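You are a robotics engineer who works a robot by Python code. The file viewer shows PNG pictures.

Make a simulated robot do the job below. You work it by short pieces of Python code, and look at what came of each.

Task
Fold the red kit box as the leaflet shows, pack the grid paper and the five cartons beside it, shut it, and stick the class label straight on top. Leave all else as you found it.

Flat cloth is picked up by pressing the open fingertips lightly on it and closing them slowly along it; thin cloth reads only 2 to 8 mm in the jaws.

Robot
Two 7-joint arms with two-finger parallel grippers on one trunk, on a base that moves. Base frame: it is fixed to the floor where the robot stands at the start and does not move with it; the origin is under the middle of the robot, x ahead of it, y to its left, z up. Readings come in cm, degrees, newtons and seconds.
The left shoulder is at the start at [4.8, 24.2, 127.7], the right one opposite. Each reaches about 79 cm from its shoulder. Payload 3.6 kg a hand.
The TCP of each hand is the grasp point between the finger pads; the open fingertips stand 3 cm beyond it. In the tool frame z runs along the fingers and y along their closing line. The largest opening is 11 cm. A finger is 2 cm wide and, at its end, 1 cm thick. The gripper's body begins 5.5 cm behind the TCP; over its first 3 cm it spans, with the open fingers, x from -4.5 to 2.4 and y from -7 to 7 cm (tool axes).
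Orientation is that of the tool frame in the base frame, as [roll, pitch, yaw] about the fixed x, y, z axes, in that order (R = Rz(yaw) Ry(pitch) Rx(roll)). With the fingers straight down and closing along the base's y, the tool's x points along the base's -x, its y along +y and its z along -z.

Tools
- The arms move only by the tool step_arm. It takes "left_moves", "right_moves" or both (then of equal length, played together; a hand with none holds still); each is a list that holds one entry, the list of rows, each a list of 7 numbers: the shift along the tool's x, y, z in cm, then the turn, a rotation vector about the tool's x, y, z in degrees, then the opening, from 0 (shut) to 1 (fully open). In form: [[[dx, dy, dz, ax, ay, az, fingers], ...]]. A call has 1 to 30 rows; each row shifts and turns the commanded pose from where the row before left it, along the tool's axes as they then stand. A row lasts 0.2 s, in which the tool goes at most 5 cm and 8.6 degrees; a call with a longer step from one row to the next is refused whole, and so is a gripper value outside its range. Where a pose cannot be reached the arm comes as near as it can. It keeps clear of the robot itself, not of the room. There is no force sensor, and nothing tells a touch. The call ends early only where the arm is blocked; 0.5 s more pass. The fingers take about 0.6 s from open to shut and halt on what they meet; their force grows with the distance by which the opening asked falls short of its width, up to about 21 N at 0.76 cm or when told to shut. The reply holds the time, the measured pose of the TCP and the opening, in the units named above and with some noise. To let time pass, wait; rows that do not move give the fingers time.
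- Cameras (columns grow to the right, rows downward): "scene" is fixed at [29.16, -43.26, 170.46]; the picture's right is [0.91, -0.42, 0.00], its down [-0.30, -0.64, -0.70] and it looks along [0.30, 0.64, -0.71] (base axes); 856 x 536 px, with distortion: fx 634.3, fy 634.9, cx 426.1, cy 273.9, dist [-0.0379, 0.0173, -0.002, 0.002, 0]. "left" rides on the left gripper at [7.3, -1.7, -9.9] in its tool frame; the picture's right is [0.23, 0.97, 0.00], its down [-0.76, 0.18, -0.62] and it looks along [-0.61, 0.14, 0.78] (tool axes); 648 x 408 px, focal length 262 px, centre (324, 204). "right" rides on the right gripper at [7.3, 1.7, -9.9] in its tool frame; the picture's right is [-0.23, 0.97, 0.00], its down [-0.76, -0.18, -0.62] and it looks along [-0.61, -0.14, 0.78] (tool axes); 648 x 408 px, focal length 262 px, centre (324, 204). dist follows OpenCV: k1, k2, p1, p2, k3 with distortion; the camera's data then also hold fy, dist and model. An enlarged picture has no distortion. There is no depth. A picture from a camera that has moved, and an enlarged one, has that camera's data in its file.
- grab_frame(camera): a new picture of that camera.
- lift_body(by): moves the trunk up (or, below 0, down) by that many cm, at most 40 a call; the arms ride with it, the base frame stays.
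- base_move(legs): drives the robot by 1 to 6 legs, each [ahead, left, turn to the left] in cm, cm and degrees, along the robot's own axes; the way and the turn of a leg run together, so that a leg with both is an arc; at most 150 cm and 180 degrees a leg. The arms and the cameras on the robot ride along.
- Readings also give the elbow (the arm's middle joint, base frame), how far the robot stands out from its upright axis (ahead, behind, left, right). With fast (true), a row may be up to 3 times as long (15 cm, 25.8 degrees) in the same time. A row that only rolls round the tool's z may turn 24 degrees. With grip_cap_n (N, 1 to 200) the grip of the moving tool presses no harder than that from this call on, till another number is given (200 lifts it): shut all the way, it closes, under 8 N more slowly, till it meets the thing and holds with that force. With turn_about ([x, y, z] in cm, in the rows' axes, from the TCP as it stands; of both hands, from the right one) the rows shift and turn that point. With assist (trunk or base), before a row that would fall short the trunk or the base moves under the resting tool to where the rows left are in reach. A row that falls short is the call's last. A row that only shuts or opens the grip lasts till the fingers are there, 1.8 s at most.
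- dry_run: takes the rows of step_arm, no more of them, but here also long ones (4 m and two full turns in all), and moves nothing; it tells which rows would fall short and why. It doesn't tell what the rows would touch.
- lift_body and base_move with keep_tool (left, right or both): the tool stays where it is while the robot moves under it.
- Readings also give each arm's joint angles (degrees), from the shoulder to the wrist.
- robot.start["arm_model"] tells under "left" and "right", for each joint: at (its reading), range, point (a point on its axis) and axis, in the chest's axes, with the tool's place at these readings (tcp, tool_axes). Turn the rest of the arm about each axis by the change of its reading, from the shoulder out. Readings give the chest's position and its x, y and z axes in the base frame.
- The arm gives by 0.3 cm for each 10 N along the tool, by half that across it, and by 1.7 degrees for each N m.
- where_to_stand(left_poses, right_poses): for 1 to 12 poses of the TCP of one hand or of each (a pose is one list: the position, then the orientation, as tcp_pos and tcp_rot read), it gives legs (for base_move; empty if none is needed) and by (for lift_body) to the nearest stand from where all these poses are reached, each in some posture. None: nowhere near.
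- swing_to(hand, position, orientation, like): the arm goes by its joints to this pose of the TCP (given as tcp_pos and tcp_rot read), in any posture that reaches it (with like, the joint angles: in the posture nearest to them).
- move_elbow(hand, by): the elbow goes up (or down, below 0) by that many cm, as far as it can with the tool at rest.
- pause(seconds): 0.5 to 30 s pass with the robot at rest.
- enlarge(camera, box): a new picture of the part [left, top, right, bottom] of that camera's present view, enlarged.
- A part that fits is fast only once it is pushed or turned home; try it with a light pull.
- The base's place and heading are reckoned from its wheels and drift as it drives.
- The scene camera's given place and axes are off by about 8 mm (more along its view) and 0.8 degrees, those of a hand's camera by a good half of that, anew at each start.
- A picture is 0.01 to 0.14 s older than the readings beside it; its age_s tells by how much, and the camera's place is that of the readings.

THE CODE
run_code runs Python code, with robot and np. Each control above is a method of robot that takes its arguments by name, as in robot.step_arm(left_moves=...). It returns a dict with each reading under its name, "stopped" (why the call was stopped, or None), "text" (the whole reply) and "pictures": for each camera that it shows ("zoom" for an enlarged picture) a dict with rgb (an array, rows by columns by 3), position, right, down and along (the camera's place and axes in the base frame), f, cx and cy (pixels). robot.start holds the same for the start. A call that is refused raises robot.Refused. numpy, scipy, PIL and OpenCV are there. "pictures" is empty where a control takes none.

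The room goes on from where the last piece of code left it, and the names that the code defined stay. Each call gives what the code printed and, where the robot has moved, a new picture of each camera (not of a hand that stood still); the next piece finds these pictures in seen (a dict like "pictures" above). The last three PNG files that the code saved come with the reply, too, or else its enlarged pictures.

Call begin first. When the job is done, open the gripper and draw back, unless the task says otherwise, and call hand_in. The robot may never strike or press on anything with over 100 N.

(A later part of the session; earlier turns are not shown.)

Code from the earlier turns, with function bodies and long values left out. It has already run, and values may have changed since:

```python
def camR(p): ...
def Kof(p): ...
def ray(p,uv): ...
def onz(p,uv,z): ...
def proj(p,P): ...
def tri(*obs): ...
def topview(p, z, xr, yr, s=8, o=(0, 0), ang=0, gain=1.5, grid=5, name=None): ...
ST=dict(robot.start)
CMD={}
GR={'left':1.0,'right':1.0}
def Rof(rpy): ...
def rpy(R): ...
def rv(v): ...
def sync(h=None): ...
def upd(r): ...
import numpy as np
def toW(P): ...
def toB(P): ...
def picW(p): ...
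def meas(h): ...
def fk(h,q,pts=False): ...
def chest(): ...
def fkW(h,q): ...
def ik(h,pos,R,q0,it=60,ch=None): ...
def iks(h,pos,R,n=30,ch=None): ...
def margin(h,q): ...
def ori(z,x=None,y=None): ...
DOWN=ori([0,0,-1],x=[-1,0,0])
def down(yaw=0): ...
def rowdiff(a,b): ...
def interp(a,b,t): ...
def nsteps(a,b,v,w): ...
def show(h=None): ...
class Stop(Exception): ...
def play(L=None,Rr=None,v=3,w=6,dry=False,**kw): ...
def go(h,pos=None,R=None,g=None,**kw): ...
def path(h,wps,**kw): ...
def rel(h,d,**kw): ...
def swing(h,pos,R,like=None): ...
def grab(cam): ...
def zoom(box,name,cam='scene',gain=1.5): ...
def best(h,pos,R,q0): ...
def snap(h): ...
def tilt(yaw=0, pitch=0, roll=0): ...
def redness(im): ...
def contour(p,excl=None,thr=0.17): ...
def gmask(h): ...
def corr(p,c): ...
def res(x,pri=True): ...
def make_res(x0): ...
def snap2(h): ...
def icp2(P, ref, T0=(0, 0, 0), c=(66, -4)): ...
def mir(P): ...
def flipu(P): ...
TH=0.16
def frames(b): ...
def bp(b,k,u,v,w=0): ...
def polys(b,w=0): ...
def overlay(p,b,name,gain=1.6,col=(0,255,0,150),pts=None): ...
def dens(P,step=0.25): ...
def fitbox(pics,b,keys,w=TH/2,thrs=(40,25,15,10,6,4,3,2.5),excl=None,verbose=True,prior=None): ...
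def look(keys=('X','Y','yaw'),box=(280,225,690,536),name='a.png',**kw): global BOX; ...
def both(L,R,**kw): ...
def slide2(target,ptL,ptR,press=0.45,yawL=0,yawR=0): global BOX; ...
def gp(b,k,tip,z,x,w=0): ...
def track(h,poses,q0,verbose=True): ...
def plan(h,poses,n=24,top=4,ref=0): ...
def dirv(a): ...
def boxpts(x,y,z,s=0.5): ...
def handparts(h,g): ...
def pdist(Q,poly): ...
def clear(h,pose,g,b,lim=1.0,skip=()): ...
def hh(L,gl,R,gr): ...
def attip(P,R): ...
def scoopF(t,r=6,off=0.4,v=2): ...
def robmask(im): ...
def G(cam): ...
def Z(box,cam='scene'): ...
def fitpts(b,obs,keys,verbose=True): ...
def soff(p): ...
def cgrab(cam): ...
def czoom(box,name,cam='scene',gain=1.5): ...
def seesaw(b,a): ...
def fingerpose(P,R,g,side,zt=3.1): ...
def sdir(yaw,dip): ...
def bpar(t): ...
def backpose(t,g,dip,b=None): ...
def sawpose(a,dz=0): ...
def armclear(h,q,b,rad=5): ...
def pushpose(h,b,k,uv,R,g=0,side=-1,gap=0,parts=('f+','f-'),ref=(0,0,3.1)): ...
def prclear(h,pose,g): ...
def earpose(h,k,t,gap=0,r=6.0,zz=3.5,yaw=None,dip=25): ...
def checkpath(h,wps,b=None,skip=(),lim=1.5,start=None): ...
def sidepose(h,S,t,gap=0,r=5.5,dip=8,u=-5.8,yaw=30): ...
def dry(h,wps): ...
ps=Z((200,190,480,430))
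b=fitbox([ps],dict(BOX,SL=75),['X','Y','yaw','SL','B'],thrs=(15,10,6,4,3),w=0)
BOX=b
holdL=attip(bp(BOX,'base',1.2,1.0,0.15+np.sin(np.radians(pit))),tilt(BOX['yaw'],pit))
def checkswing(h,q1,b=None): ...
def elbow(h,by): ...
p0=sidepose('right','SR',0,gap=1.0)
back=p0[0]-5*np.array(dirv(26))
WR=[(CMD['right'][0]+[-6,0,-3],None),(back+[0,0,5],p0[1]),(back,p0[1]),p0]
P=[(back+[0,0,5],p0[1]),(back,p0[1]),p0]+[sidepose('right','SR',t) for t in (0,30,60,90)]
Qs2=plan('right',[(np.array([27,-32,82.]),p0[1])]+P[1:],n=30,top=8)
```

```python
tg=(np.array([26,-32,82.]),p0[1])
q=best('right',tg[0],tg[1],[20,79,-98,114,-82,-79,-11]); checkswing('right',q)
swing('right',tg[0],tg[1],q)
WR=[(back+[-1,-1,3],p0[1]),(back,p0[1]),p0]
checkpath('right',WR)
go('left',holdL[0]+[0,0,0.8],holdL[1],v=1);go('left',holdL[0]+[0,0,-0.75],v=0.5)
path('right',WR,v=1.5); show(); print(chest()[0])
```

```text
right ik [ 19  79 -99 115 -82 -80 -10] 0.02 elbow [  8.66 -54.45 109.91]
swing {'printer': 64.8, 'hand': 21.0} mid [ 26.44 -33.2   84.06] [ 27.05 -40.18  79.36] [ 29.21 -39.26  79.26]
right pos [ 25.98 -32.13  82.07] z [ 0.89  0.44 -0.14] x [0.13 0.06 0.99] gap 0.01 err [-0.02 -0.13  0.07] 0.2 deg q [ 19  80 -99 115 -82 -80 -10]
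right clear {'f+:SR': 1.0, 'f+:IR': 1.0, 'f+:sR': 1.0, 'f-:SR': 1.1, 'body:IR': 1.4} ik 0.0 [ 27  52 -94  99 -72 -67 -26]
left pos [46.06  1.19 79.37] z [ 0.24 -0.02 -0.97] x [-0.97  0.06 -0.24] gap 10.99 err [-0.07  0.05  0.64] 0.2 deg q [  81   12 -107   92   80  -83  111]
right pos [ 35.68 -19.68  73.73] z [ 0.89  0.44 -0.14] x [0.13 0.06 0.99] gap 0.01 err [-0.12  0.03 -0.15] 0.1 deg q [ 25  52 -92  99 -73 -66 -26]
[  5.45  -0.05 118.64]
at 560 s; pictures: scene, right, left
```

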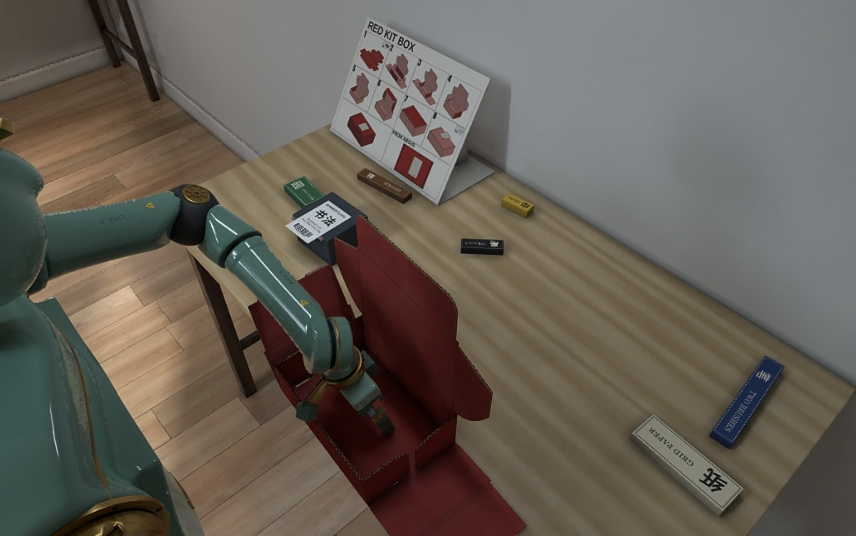

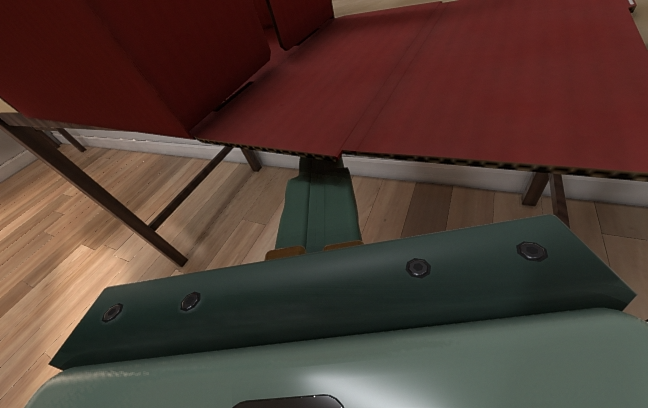

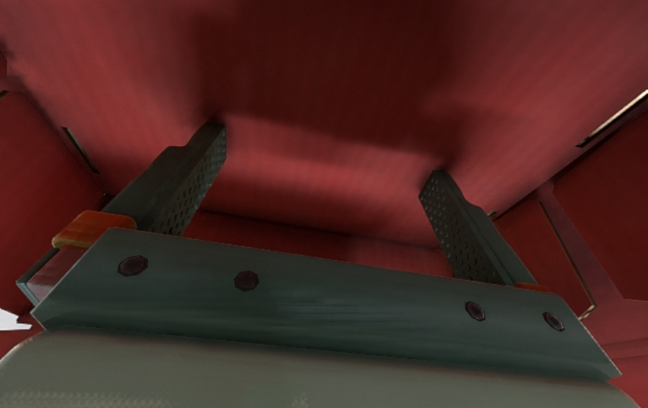

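```python
path('right',[sidepose('right','SR',t) for t in (0,10,20,30,42,55,65,75,83,89)],v=0.7); show()
ps=Z((250,300,560,536)); 
b=fitbox([ps],dict(BOX,SR=88),['X','Y','yaw','SR','B'],thrs=(15,10,6,4,3),w=0)
overlay(ps,b,'a.png',gain=2)
robot.pause(seconds=30)
path('right',[sidepose('right','SR',t) for t in (80,70,60,50)],v=1)
rel('right',[-6,-3,0])
ps=Z((220,200,600,536)); 
b=fitbox([ps],dict(b,SR=66),['X','Y','yaw','SR','SL','B'],thrs=(15,10,6,4,3),w=0)
overlay(ps,b,'b.png',gain=2); BOX=b
```

```text
left pos [46.19  1.13 79.38] z [ 0.24 -0.01 -0.97] x [-0.97  0.06 -0.25] gap 10.99 err [ 0.06 -0.01  0.65] 0.4 deg q [  81   12 -107   92   80  -83  111]
right pos [ 36.   -15.41  81.88] z [ 0.89  0.44 -0.14] x [0.13 0.06 0.99] gap 0.01 err [-0.1  -0.06 -0.11] 0.1 deg q [ 27  55 -89 118 -60 -64 -48]
{'X': 45.53, 'Y': -0.04, 'yaw': -3.58, 'SR': 90.15, 'B': 89.34} res 0.62 used [0.61]
{'X': 45.56, 'Y': 0.17, 'yaw': -3.64, 'SR': 66.11, 'SL': 65.3, 'B': 89.17} res 0.58 used [0.77]
at 597 s; pictures: scene, right, a.png, b.png
```

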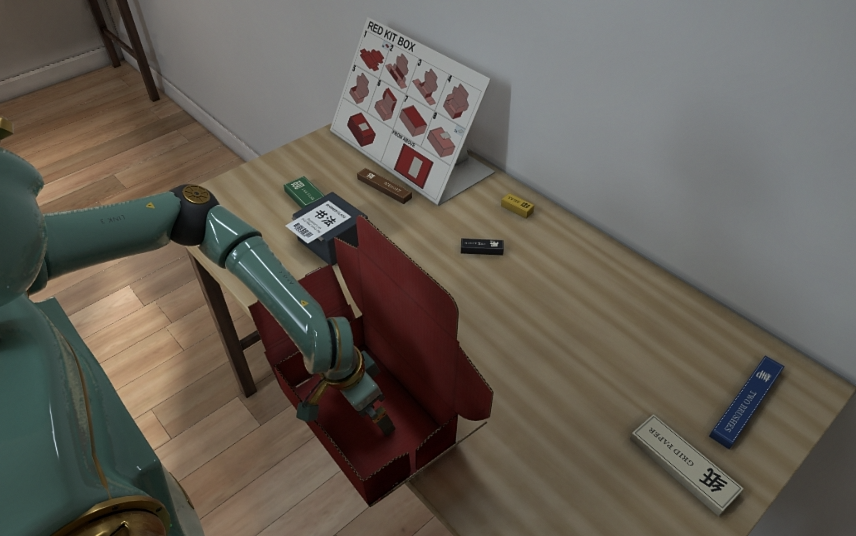

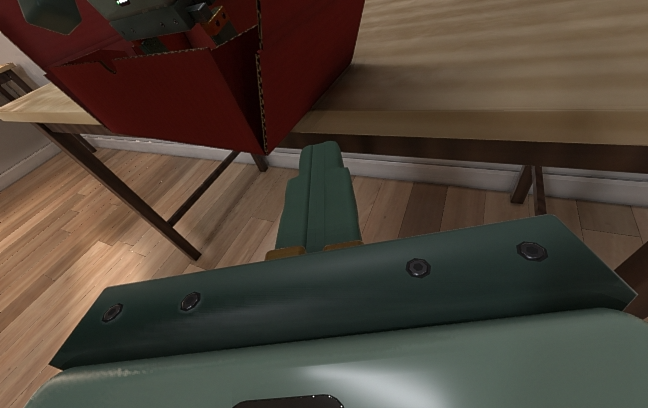

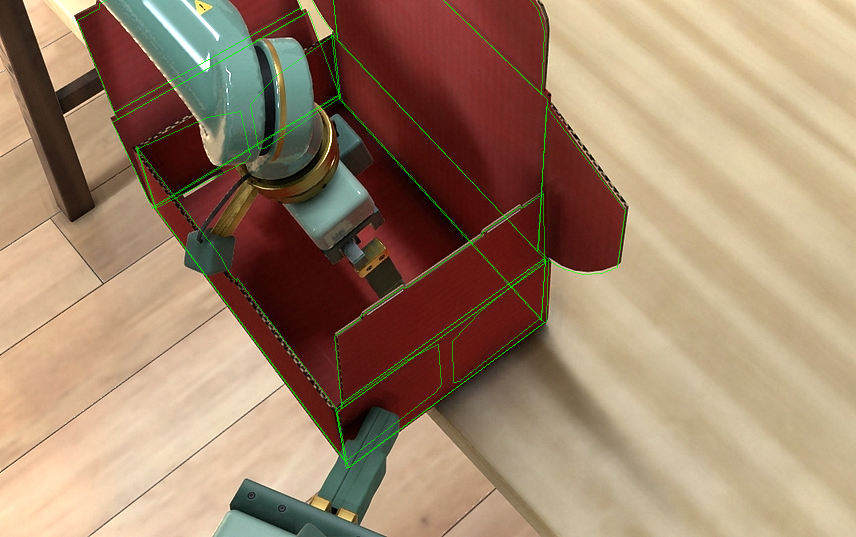

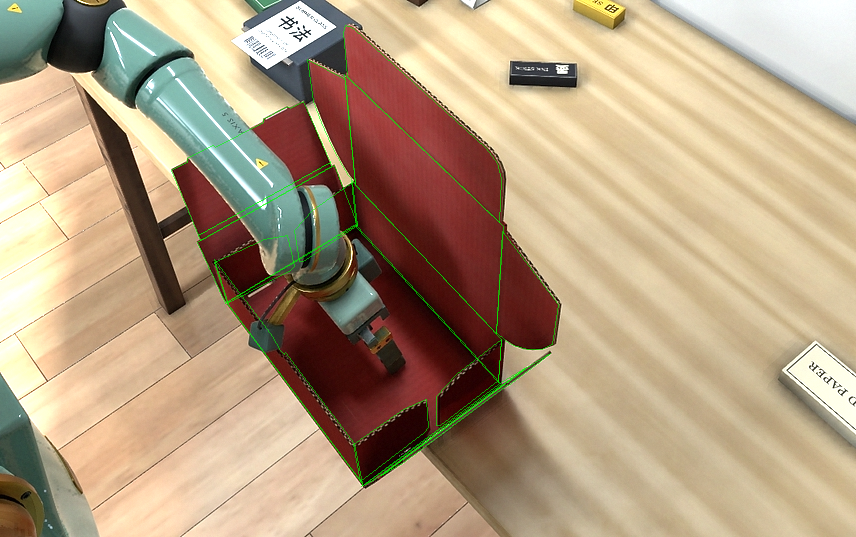

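```python
def carry(h,target,n=6,**kw):
    global BOX
    R0,t0=frames(BOX)['base'];p,R=CMD[h];W=[]
    for t in np.linspace(0,1,n+1)[1:]:
        bb=dict(BOX,**{k:BOX[k]+(target[k]-BOX[k])*t for k in target});R1,t1=frames(bb)['base']
        W.append((R1@R0.T@(p-t0)+t1,R1@R0.T@R))
    path(h,W,**kw);BOX=bb
carry('left',{'X':53,'Y':0,'yaw':0},v=0.6,w=1); show('left')
rel('left',[0,0,1.8],v=0.6)
ps=Z((250,180,620,536))
BOX=fitbox([ps],BOX,['X','Y','yaw','SR','SL','B','F'],thrs=(25,15,10,6,4,3),w=0); overlay(ps,BOX,'a.png',gain=2)
tg=(np.array([40,-38,100.]),tilt(0,0))
q=best('right',tg[0],tg[1],[75,60,-55,110,130,-125,90]); checkswing('right',q)
```

```text
left pos [53.35  0.99 79.49] z [ 0.24 -0.   -0.97] x [-0.97  0.01 -0.24] gap 11.02 err [-0.15 -0.01  0.76] 0.5 deg q [  80    8 -102   73   85  -79   96]
{'X': 52.87, 'Y': -0.16, 'yaw': -2.03, 'SR': 65.63, 'SL': 63.93, 'B': 87.8, 'F': 89.2} res 0.68 used [0.8]
right ik [  66   77  -53  120  129 -121   82] 0.01 elbow [ 16.28 -54.11 115.1 ]
swing {'printer': 60.3, 'hand': 19.8, 'f+:table': 3.1, 'f-:table': 3.6} mid [ 42.64 -35.54  81.79] [ 45.73 -44.44  85.26] [ 44.01 -44.28  90.43]
at 602 s; pictures: scene, left, a.png
```

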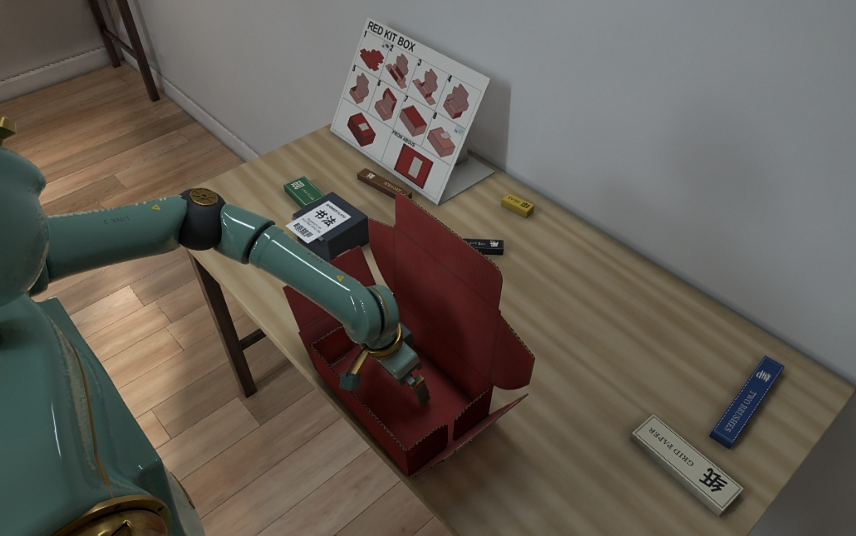

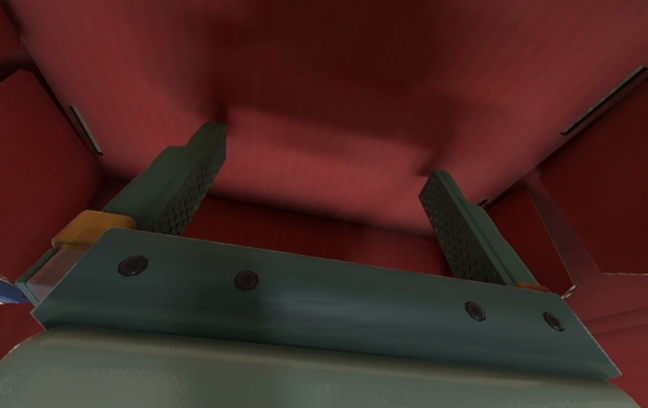

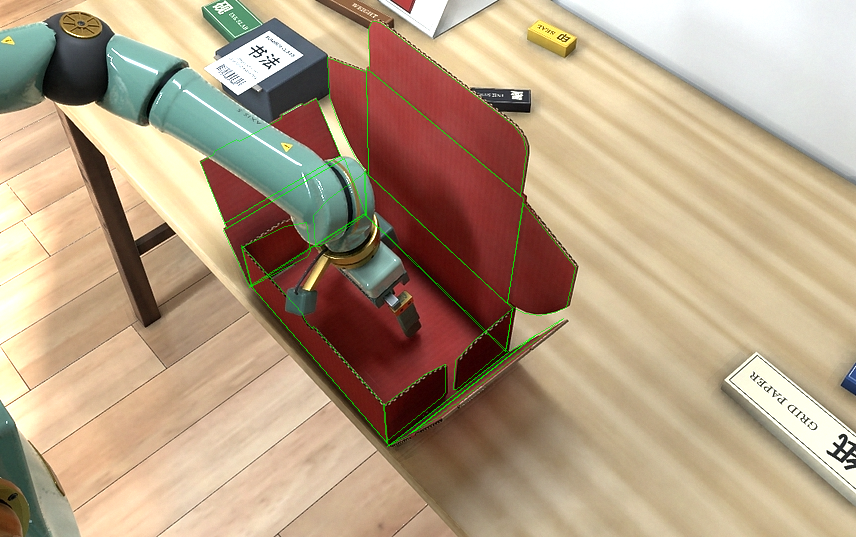

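```python
pit=12;holdL=attip(bp(BOX,'base',0.8,5.0,0.15+np.sin(np.radians(pit))),tilt(BOX['yaw'],pit))
go('left',holdL[0]+[0,0,1.0],holdL[1],0.7,v=1); go('left',holdL[0]+[0,0,-0.7],v=0.5); print(clear('left',holdL,0.7,BOX,2),armclear('left',ST['left_joint angles'],BOX,4.5))
go('right',[29,-32,88])
tg=(np.array([42,-38,102.]),tilt(0,0))
q=best('right',tg[0],tg[1],[75,60,-55,110,130,-125,90]); checkswing('right',q)
swing('right',tg[0],tg[1],q)
RC=6.3
def rollb(side,S,phi):
    return dict(BOX,**{'S'+side:S,'s'+side:phi/2,'I'+side:phi/2})
def rollA(h,side,S,phi,gap=0):
    sv=1 if side=='L' else -1;R=down(BOX['yaw']);g=(RC+0.6)/11;f='f-' if side=='L' else 'f+'
    return pushpose(h,rollb(side,S,phi),'I'+side,(0,sv*(22.5+RC+0.5*min(1,phi/90)-0.5*max(0,1-phi/45))),R,g,gap=gap,parts=(f,),ref=(0,-sv*(g*5.5+0.5),3.1))+(g,)
def rollB(h,side,phi,rc=None,sq=0):
    rc=rc or RC;sv=1 if side=='L' else -1;R=down(BOX['yaw']);b=rollb(side,90,phi)
    R0,t0=frames(b)['base'];c=(bp(b,'I'+side,0,sv*(22.5+rc),-TH/2)-t0)@R0   # contact in box frame
    vo=13.45+TH/2+0.05;vi=abs(c[1]);w=max(0,vo-vi-sq)
    return R0@np.array([0,sv*(vo+vi)/2,c[2]+3.1])+t0,R,w/11
for S,phi in ((66,0),(80,10),(90,25),(90,45),(90,70),(90,90)):
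    pz=rollA('right','R',S,phi);print(S,phi,pz[0],round(pz[2],2),clear('right',pz,pz[2],rollb('R',S,phi),1.2),hh(holdL,.7,pz,pz[2]))
for phi in (90,110,135,160,180):
    pz=rollB('right','R',phi);print(phi,pz[0],round(pz[2]*11,2),clear('right',pz,pz[2],rollb('R',90,phi),1.2),hh(holdL,.7,pz,pz[2]),clear('left',holdL,.7,rollb('R',90,phi),2,skip=['base']))
```

```text
{'f+:base': 0.1, 'f+:FL': 1.7, 'f+:table': 0.2, 'f-:base': 0.1, 'f-:table': 0.2, 'body:FL': 1.1} {}
right ik [  72   73  -55  115  133 -128   85] 0.0 elbow [ 18.28 -53.5  115.07]
swing {'printer': 70.1, 'hand': 29.4} mid [ 41.32 -44.63  90.83] [ 44.44 -51.97  92.2 ] [ 44.03 -48.51  93.91]
right pos [ 41.92 -38.03 102.18] z [ 0.01  0.   -1.  ] x [-1.    0.   -0.01] gap 0.01 err [-0.08 -0.03  0.18] 0.3 deg q [  74   74  -56  115  133 -127   84]
66 0 [ 51.96 -25.72  91.8 ] 0.63 {'f+:IR': 0.1} 19.0
80 10 [ 52.18 -19.64  94.07] 0.63 {'f+:IR': 0.1} 13.7
90 25 [ 52.33 -15.26  94.07] 0.63 {'f+:IR': 0.1} 9.3
90 45 [ 52.41 -12.97  93.12] 0.63 {'f+:IR': 0.1} 7.0
90 70 [ 52.48 -10.98  90.64] 0.63 {'f+:IR': 0.1} 4.6
90 90 [ 52.51 -10.29  88.12] 0.63 {'f+:IR': 0.1, 'f-:SR': 0.6, 'f-:sR': 0.5, 'f-:IR': 0.6} 3.2
90 [ 52.51 -10.28  88.12] 6.89 {'f+:IR': 0.1, 'f-:SR': 0.6, 'f-:sR': 0.5, 'f-:IR': 0.6} 3.2 {'f+:FL': 1.7, 'f+:table': 0.2, 'f-:table': 0.2, 'body:FL': 1.1}
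110 [ 52.5  -10.42  85.87] 6.61 {'f+:IR': 0.1, 'f-:FR': 0.6, 'f-:BR': 0.2, 'f-:SR': 0.1, 'f-:sR': 0.1, 'f-:IR': 0.7} 3.2 {'f+:FL': 1.7, 'f+:table': 0.2, 'f-:table': 0.2, 'body:FL': 1.1}
135 [ 52.48 -11.11  83.43] 5.24 {'f+:IR': 0.1, 'f-:FR': 0.6, 'f-:BR': 0.2, 'f-:SR': 0.1, 'f-:sR': 0.2, 'f-:IR': 0.7} 2.8 {'f+:FL': 1.7, 'f+:table': 0.2, 'f-:table': 0.2, 'body:FL': 1.1}
160 [ 52.44 -12.23  81.8 ] 3.0 {'f+:IR': 0.1, 'f-:FR': 0.6, 'f-:BR': 0.2, 'f-:SR': 0.1, 'f-:sR': 0.2, 'f-:IR': 0.8} 3.9 {'f+:FL': 1.7, 'f+:table': 0.2, 'f-:table': 0.2, 'body:FL': 1.1}
180 [ 52.4  -13.3   81.28] 0.86 {'f+:FR': 0.3, 'f+:BR': 0.6, 'f+:SR': 0.7, 'f+:sR': 0.2, 'f+:IR': 0.1, 'f-:FR': 0.6, 'f-:BR': 0.2, 'f-:SR': 0.1, 'f-:sR': 0.2, 'f-:IR': 0.8} 5.0 {'f+:FL': 1.7, 'f+:table': 0.2, 'f-:table': 0.2, 'body:FL': 1.1}
at 610 s; pictures: scene, right, left
```

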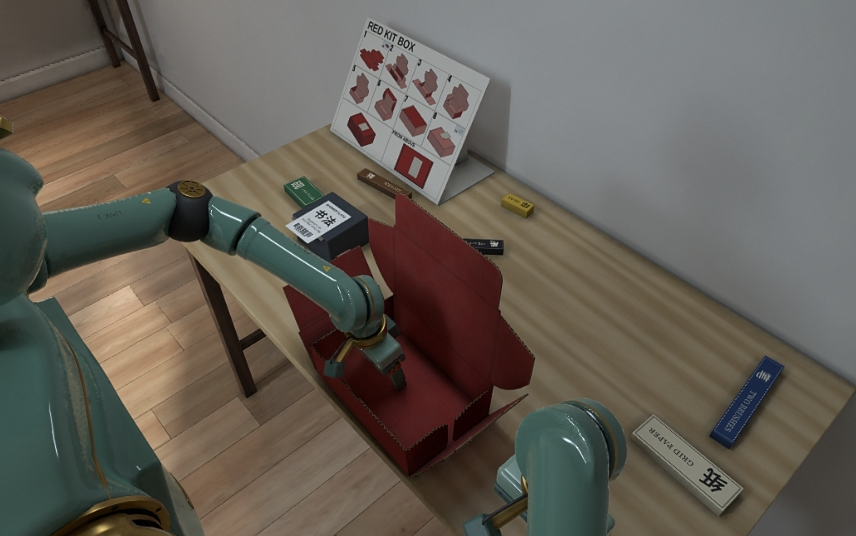

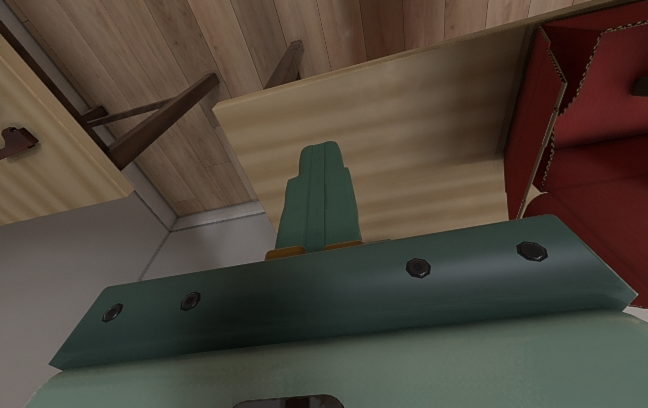

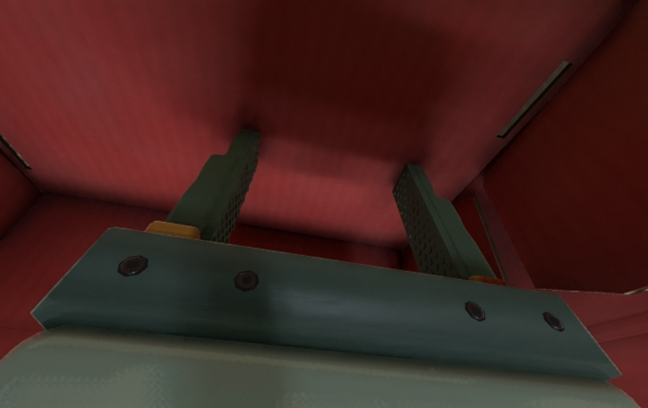

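```python
XO=0.7
def rollA(h,side,S,phi,gap=0):
    sv=1 if side=='L' else -1;R=down(BOX['yaw']);g=(RC+0.6+XO)/11;f='f-' if side=='L' else 'f+'
    return pushpose(h,rollb(side,S,phi),'I'+side,(0,sv*(22.5+RC+0.5*min(1,phi/90)-0.5*max(0,1-phi/45))),R,g,gap=gap,parts=(f,),ref=(0,-sv*(g*5.5+0.5),3.1))+(g,)
def rollB(h,side,phi,rc=None,sq=0,xo=None):
    rc=rc or RC;sv=1 if side=='L' else -1;R=down(BOX['yaw']);b=rollb(side,90,phi)
    R0,t0=frames(b)['base'];c=(bp(b,'I'+side,0,sv*(22.5+rc),-TH/2)-t0)@R0
    if xo is None: xo=np.interp(phi,[105,125],[XO,0])
    vo=13.45+TH/2+0.05+xo;vi=abs(c[1]);w=max(0,vo-vi-sq)
    return R0@np.array([0,sv*(vo+vi)/2,c[2]+3.1])+t0,R,w/11
s0=rollA('right','R',65,0,gap=1.5)
WR=[(s0[0]+[0,-3,7],s0[1],s0[2]),(s0[0]+[0,-1,0],s0[1])]
checkpath('right',WR)
path('right',WR)
path('right',[rollA('right','R',S,phi) for S,phi in ((66,0),(73,5),(80,10),(86,17),(90,25),(90,35),(90,45),(90,58),(90,70),(90,80),(90,90))],v=0.7); show(); print(chest()[0])
pr=G('right'); overlay(pr,rollb('R',90,90),'a.png',gain=2)
pl=G('left'); overlay(pl,rollb('R',90,90),'b.png',gain=2)
```

```text
right clear {} ik 0.0 [  66   46  -59   93  110 -121   83]
left pos [53.16  4.94 79.39] z [ 0.21 -0.01 -0.98] x [-0.98  0.03 -0.21] gap 7.68 err [-0.04  0.11  0.62] 0.3 deg q [  81   14 -103   78   86  -78   93]
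right pos [ 52.52 -10.69  88.18] z [-0.  0. -1.] x [-1.    0.04  0.  ] gap 7.63 err [ 0.02 -0.05  0.06] 0.4 deg q [  70   22  -68   84  103 -120   99]
[  5.42  -0.06 118.71]
at 620 s; pictures: scene, right, a.png, b.png
```

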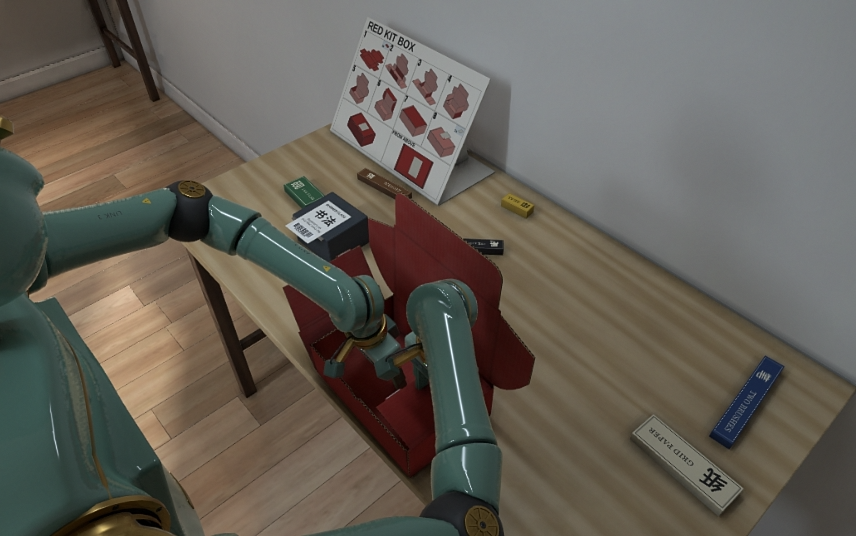

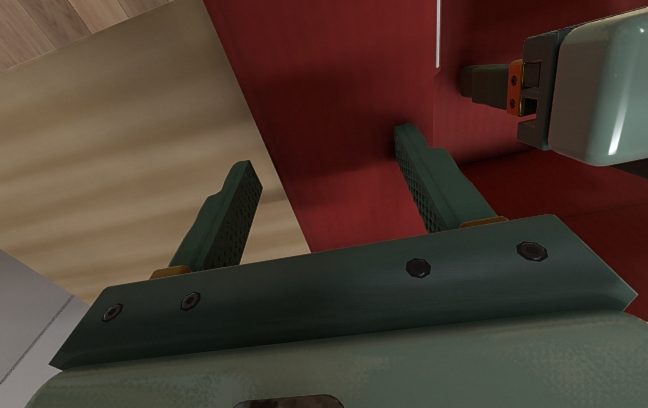

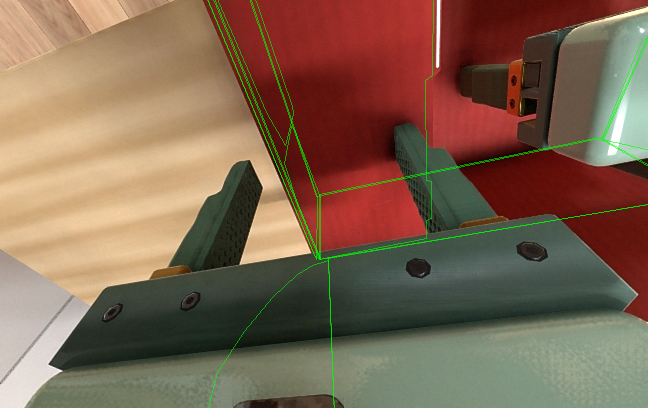

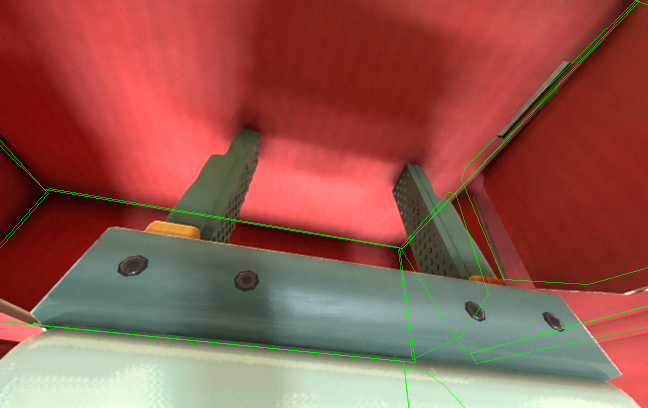

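```python
path('right',[rollB('right','R',phi) for phi in range(95,156,5)],v=0.45); show(); print(GR['right']*11)
pr=G('right'); overlay(pr,rollb('R',90,155),'a.png',gain=2.2)
czoom((330,330,520,490),'b.png',gain=2.5);
```

```text
left pos [53.17  4.96 79.39] z [ 0.21 -0.01 -0.98] x [-0.98  0.03 -0.21] gap 7.7 err [-0.03  0.12  0.62] 0.4 deg q [  81   14 -103   78   86  -78   93]
right pos [ 52.58 -11.94  82.14] z [-0.  0. -1.] x [-1.    0.03  0.  ] gap 3.51 err [0.13 0.04 0.1 ] 0.2 deg q [  63   22  -67   80   93 -112   90]
3.4995920765572937
at 625 s; pictures: scene, right, a.png, b.png
```

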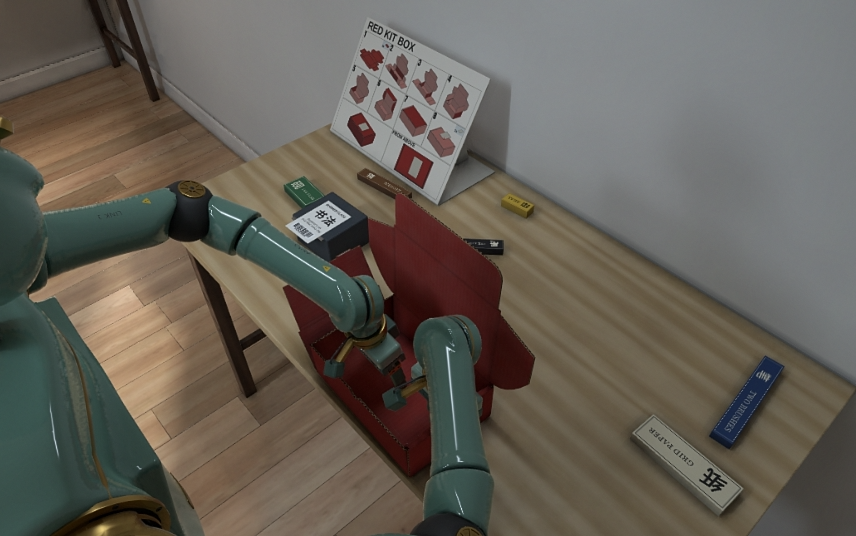

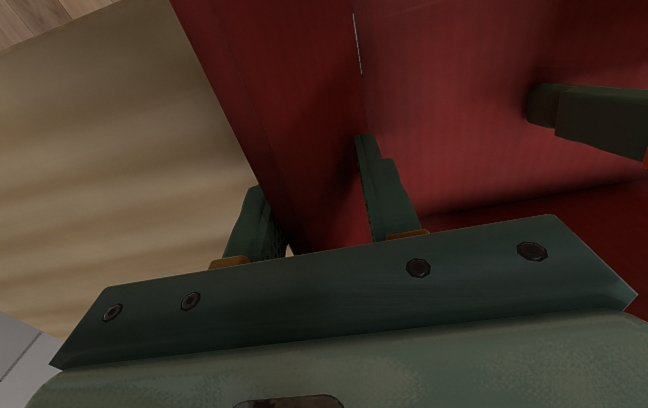

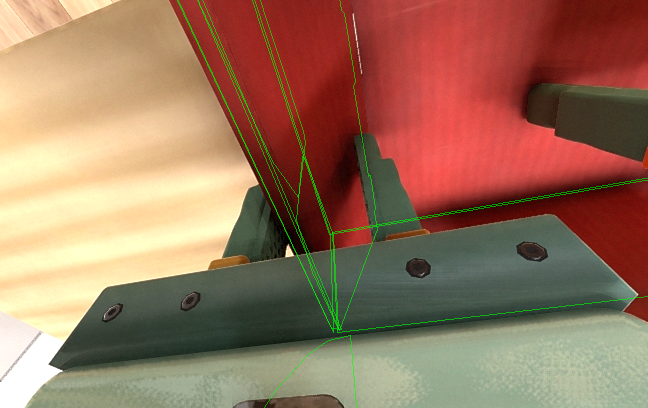

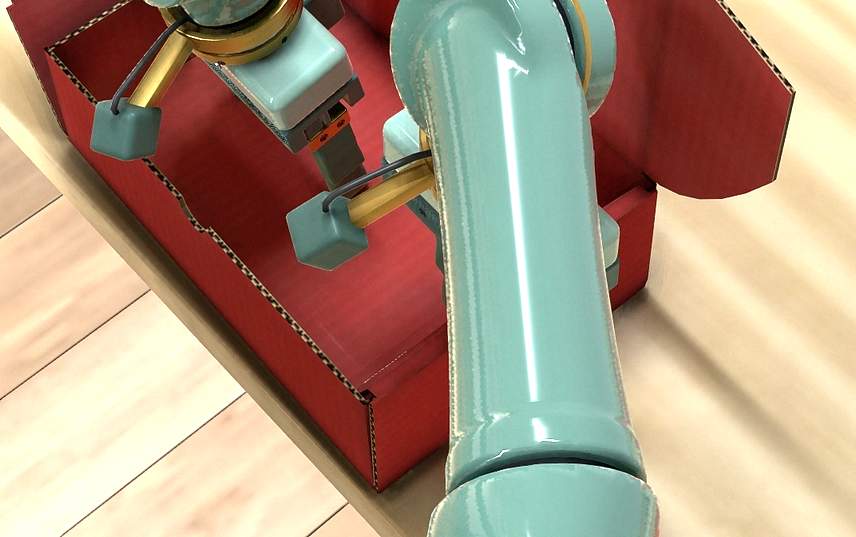

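```python
for phis in ((160,165,170),(175,180)):
    path('right',[rollB('right','R',phi) for phi in phis],v=0.3); show('right'); print(GR['right']*11)
go('right',g=0.0); show()
pr=G('right'); overlay(pr,rollb('R',90,180),'a.png',gain=2.2)
czoom((260,0,420,150),'b.png','right',gain=2.5);
```

```text
right pos [ 52.36 -12.47  81.8 ] z [ 0.    0.01 -1.  ] x [-1.    0.03 -0.  ] gap 2.51 err [-0.06  0.28  0.35] 0.9 deg q [  62   22  -66   81   92 -110   88]
1.9502946933022702
right pos [ 52.36 -12.51  81.8 ] z [ 0.    0.02 -1.  ] x [-1.    0.03 -0.  ] gap 2.45 err [-0.04  0.79  0.52] 1.0 deg q [  62   23  -66   81   92 -110   88]
0.8599999999999994
left pos [53.17  4.95 79.39] z [ 0.21 -0.01 -0.98] x [-0.98  0.03 -0.21] gap 7.7 err [-0.03  0.12  0.62] 0.5 deg q [  81   14 -103   78   86  -78   93]
right pos [ 52.35 -12.52  81.8 ] z [ 0.01  0.02 -1.  ] x [-1.    0.03 -0.01] gap 2.43 err [-0.05  0.78  0.52] 1.3 deg q [  62   23  -66   81   92 -110   88]
at 628 s; pictures: scene, right, a.png, b.png
```

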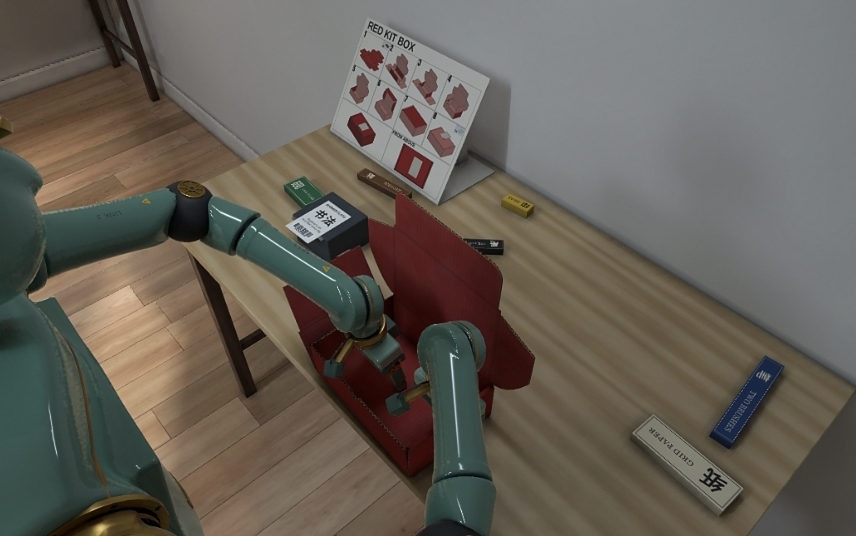

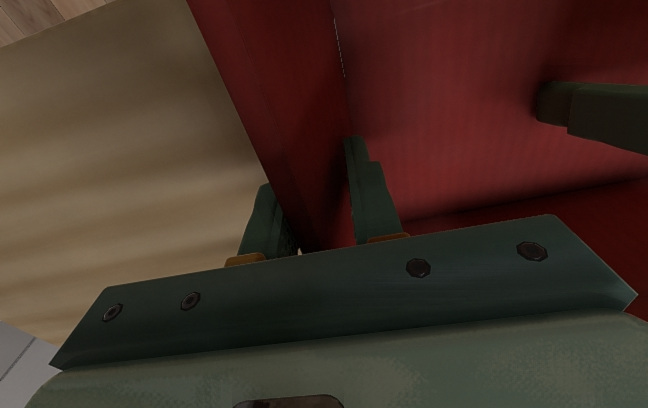

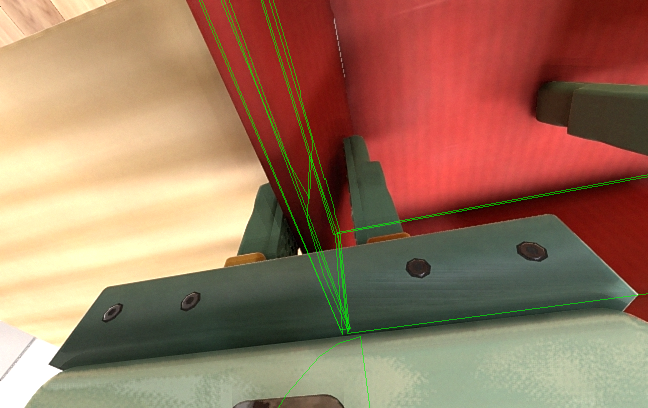

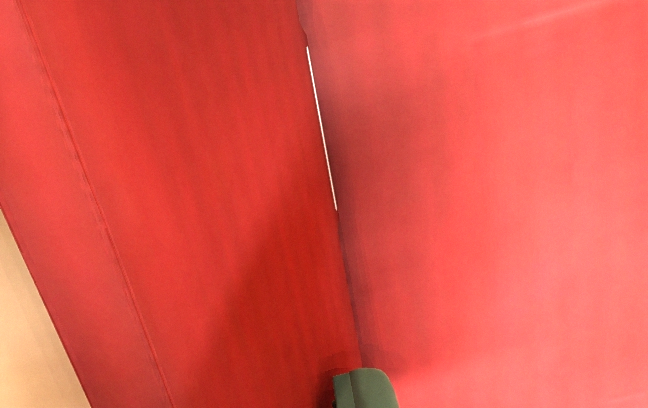

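```python
rel('right',[0,0.45,0.5],v=0.3,check=False); show('right')
for i in range(4):
    rel('right',[0,0,0.15],v=0.3,check=False); robot.pause(seconds=1.5); upd(robot.pause(seconds=0.5)); show()
    if ST['right_finger_gap']<1.3: break
```

```text
right pos [ 52.48 -12.63  81.98] z [ 0.01  0.02 -1.  ] x [-1.    0.03 -0.01] gap 2.43 err [0.08 0.22 0.2 ] 1.2 deg q [  62   23  -66   81   92 -110   88]
left pos [53.18  4.9  79.39] z [ 0.21 -0.01 -0.98] x [-0.98  0.03 -0.21] gap 7.7 err [-0.02  0.06  0.62] 0.3 deg q [  81   14 -103   78   86  -78   93]
right pos [ 52.48 -12.64  81.98] z [ 0.    0.02 -1.  ] x [-1.    0.04 -0.  ] gap 2.43 err [0.08 0.2  0.05] 1.1 deg q [  62   23  -66   81   93 -110   88]
left pos [53.24  4.68 79.44] z [ 0.21 -0.01 -0.98] x [-0.98  0.03 -0.21] gap 7.7 err [ 0.04 -0.16  0.67] 0.2 deg q [  81   14 -103   78   86  -78   93]
right pos [ 52.43 -12.67  81.97] z [ 0.    0.02 -1.  ] x [-1.    0.03 -0.  ] gap 2.31 err [ 0.03  0.18 -0.11] 1.0 deg q [  62   23  -67   81   93 -110   89]
left pos [53.26  4.68 79.47] z [ 0.21 -0.01 -0.98] x [-0.98  0.03 -0.21] gap 7.67 err [ 0.06 -0.15  0.7 ] 0.2 deg q [  81   14 -102   78   86  -78   93]
right pos [ 52.37 -12.95  82.18] z [ 0.    0.02 -1.  ] x [-1.    0.04 -0.  ] gap 1.94 err [-0.03 -0.1  -0.05] 0.9 deg q [  63   23  -67   81   93 -111   89]
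left pos [53.19  4.85 79.6 ] z [ 0.21 -0.01 -0.98] x [-0.98  0.03 -0.21] gap 7.67 err [-0.01  0.01  0.83] 0.4 deg q [  81   14 -102   78   86  -78   93]
right pos [ 52.34 -12.93  82.27] z [ 0.    0.01 -1.  ] x [-1.    0.04 -0.  ] gap 1.91 err [-0.06 -0.08 -0.11] 0.7 deg q [  63   23  -67   82   93 -111   89]
at 639 s; pictures: scene, right
```

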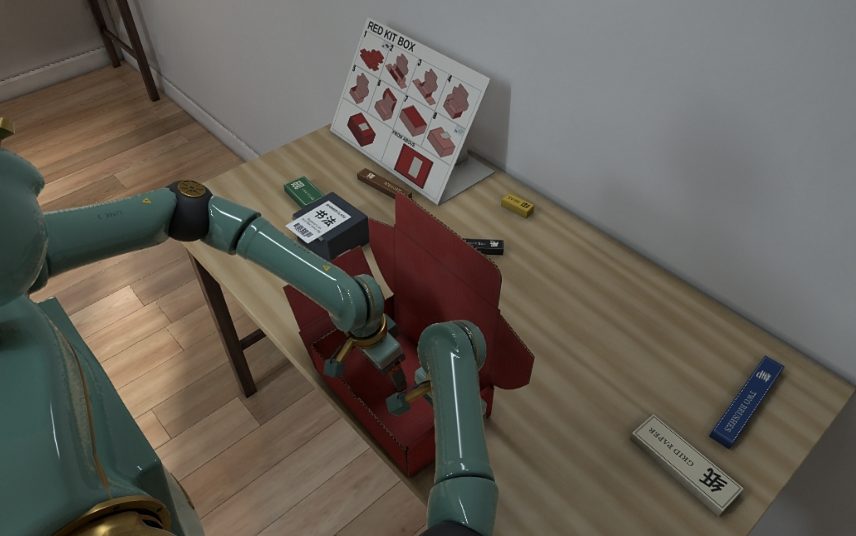

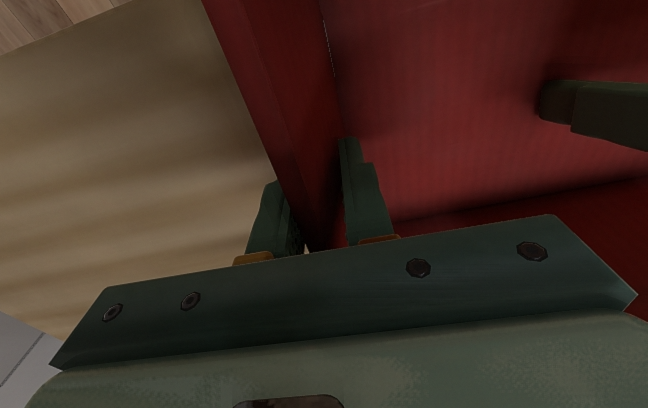

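```python
for i in range(4):
    rel('right',[0,-0.2,0.08],v=0.3,check=False); upd(robot.pause(seconds=2)); show()
    if ST['right_finger_gap']<1.0: break
czoom((240,0,400,150),'b.png','right',gain=2.5);
```

```text
left pos [53.21  4.84 79.59] z [ 0.21 -0.01 -0.98] x [-0.98  0.03 -0.21] gap 7.67 err [0.01 0.01 0.82] 0.5 deg q [  81   14 -102   78   86  -78   93]
right pos [ 52.4  -13.16  82.36] z [ 0.    0.01 -1.  ] x [-1.    0.03 -0.  ] gap 1.43 err [ 0.   -0.11 -0.1 ] 0.7 deg q [  63   24  -67   82   93 -111   89]
left pos [53.22  4.84 79.6 ] z [ 0.21 -0.01 -0.98] x [-0.98  0.03 -0.21] gap 7.67 err [0.02 0.01 0.83] 0.5 deg q [  81   14 -102   78   86  -78   93]
right pos [ 52.41 -13.21  82.47] z [ 0.    0.01 -1.  ] x [-1.    0.03  0.  ] gap 1.18 err [ 0.01  0.04 -0.07] 0.4 deg q [  63   24  -67   82   94 -112   89]
left pos [53.23  4.79 79.6 ] z [ 0.21 -0.01 -0.98] x [-0.98  0.03 -0.21] gap 7.67 err [ 0.03 -0.05  0.83] 0.5 deg q [  81   14 -102   78   86  -78   93]
right pos [ 52.44 -13.39  82.41] z [ 0. -0. -1.] x [-1.    0.03 -0.  ] gap 0.92 err [ 0.04  0.06 -0.21] 0.2 deg q [  63   24  -67   82   94 -112   90]
at 647 s; pictures: scene, right, b.png
```

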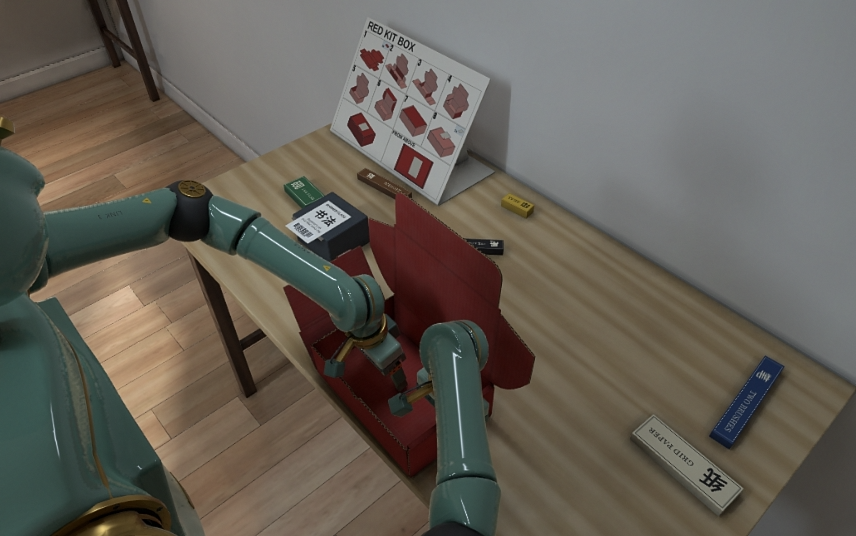

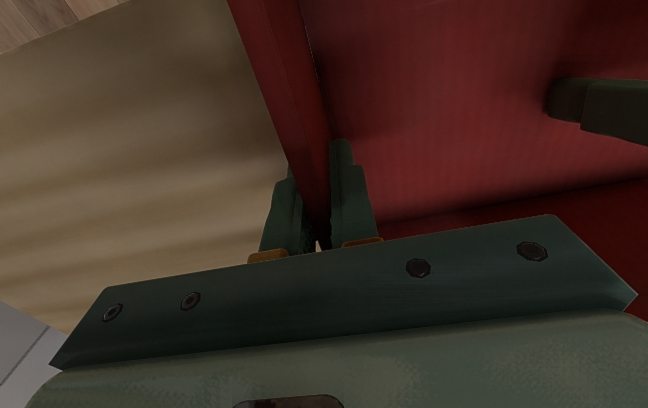

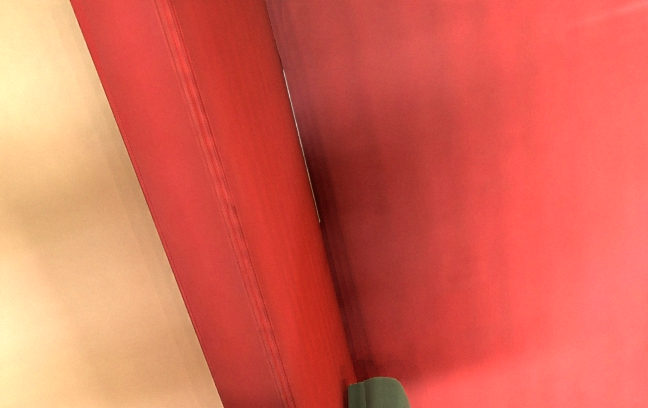

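```python
for i in range(2):
    rel('right',[0,-0.15,0.0],v=0.3,check=False); upd(robot.pause(seconds=3)); show('right')
czoom((240,0,400,150),'b.png','right',gain=2.5);
```

```text
right pos [ 52.46 -13.5   82.34] z [-0.   -0.01 -1.  ] x [-1.    0.03  0.  ] gap 0.89 err [ 0.06  0.1  -0.28] 0.4 deg q [  63   24  -67   82   94 -112   90]
right pos [ 52.45 -13.54  82.32] z [-0.   -0.01 -1.  ] x [-1.    0.03  0.  ] gap 0.89 err [ 0.05  0.21 -0.3 ] 0.4 deg q [  63   24  -67   82   94 -112   89]
at 654 s; pictures: scene, b.png
```

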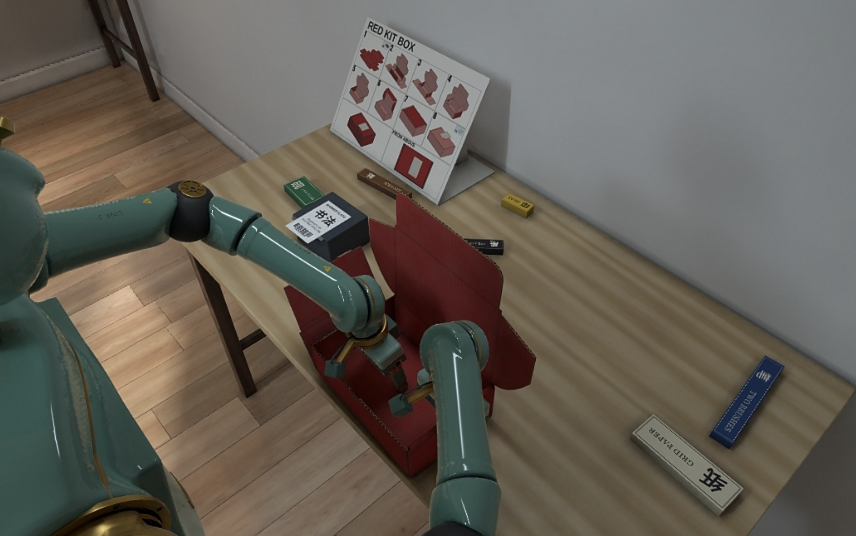

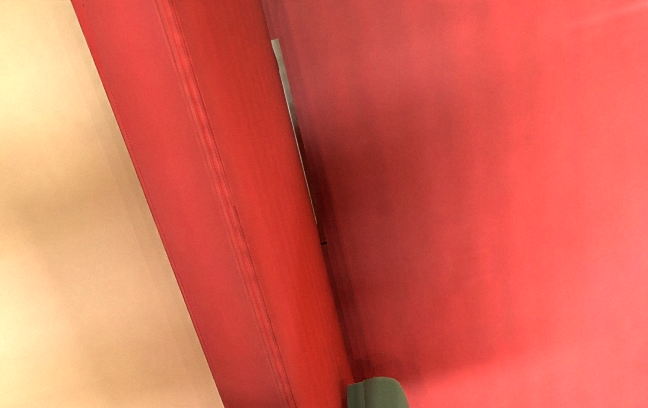

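```python
rel('right',[0,0.1,-0.6],v=0.2,check=False); show()
rel('right',[0,0,-0.45],v=0.2,check=False); show('right')
robot.pause(seconds=25)
czoom((240,0,400,150),'a.png','right',gain=2.5)
go('right',g=0.3); upd(robot.pause(seconds=2)); show()
czoom((240,0,400,150),'b.png','right',gain=2.5);
```

```text
left pos [53.21  4.59 79.36] z [ 0.21 -0.01 -0.98] x [-0.98  0.03 -0.21] gap 7.66 err [ 0.01 -0.24  0.59] 0.3 deg q [  81   14 -102   78   86  -78   93]
right pos [ 52.46 -13.58  82.21] z [-0. -0. -1.] x [-1.    0.03  0.  ] gap 0.89 err [0.06 0.07 0.19] 0.1 deg q [  63   24  -67   81   93 -111   89]
right pos [ 52.46 -13.58  82.21] z [-0. -0. -1.] x [-1.    0.03  0.  ] gap 0.89 err [0.06 0.07 0.64] 0.1 deg q [  63   24  -67   81   93 -111   88]
left pos [53.21  4.61 79.36] z [ 0.21 -0.01 -0.98] x [-0.98  0.03 -0.21] gap 7.67 err [ 0.01 -0.22  0.59] 0.3 deg q [  81   14 -102   78   86  -78   93]
right pos [ 52.38 -13.65  81.54] z [ 0. -0. -1.] x [-1.    0.03 -0.  ] gap 3.34 err [-0.02 -0.   -0.03] 0.2 deg q [  62   24  -67   81   92 -110   88]
at 683 s; pictures: scene, right, a.png, b.png
```

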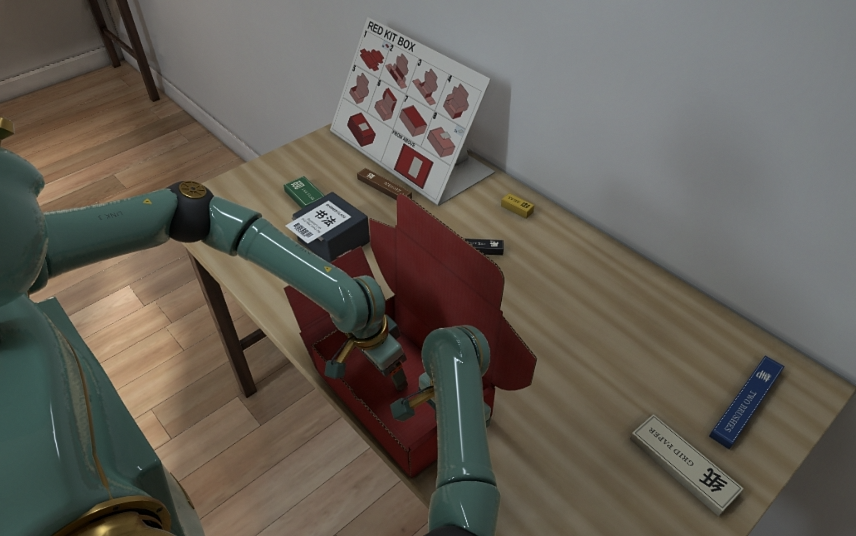

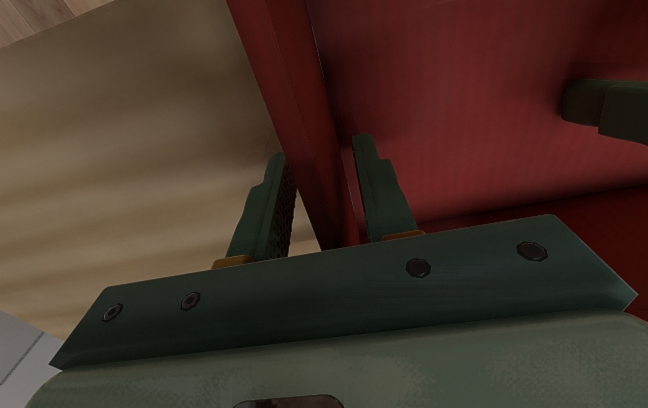

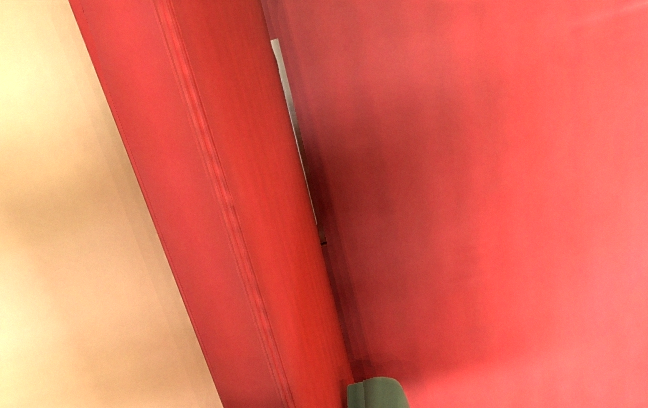

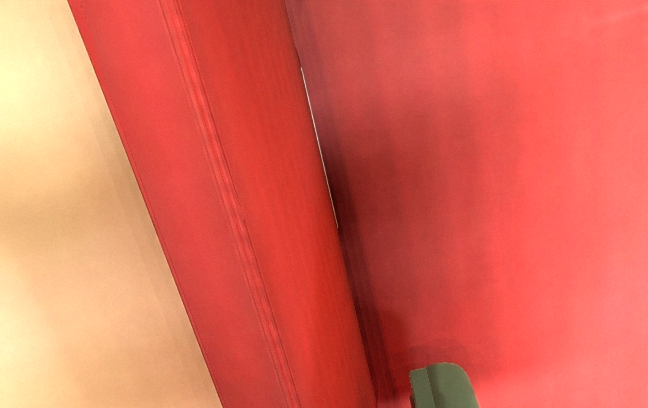

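```python
rel('right',[0,0,10],v=1.5); go('right',[48,-32,96],DOWN)
rel('left',[0,0,1.5],v=0.6); rel('left',[-1,0,9],v=2)
Rv=tilt(-75,20)
WL=[([50,3,91],tilt(-40,10)),([51,-4,88],Rv)]
checkpath('left',WL,rollb('R',90,180)); path('left',WL)
robot.pause(seconds=0.5)
BOX.update(SR=90,sR=90,IR=90)
ps=Z((250,180,620,536)); BOX=fitbox([ps],BOX,['X','Y','yaw','SR','SL','B','F'],thrs=(15,10,6,4,3),w=0); overlay(ps,BOX,'a.png',gain=2)
pl=G('left'); print(proj(pl,[bp(BOX,'base',u,-12.6) for u in (-6.3,-3,3,6.3)]))
```

```text
left clear {} ik 0.0 [ 80  13 -88  83  96 -78  17]
{'X': 52.89, 'Y': -0.48, 'yaw': -2.03, 'SR': 88.91, 'SL': 64.93, 'B': 87.74, 'F': 89.48} res 0.48 used [0.85]
[[243.78 115.73]
 [277.96 131.29]
 [331.99 155.89]
 [358.   167.73]]
at 694 s; pictures: scene, right, left, a.png
```

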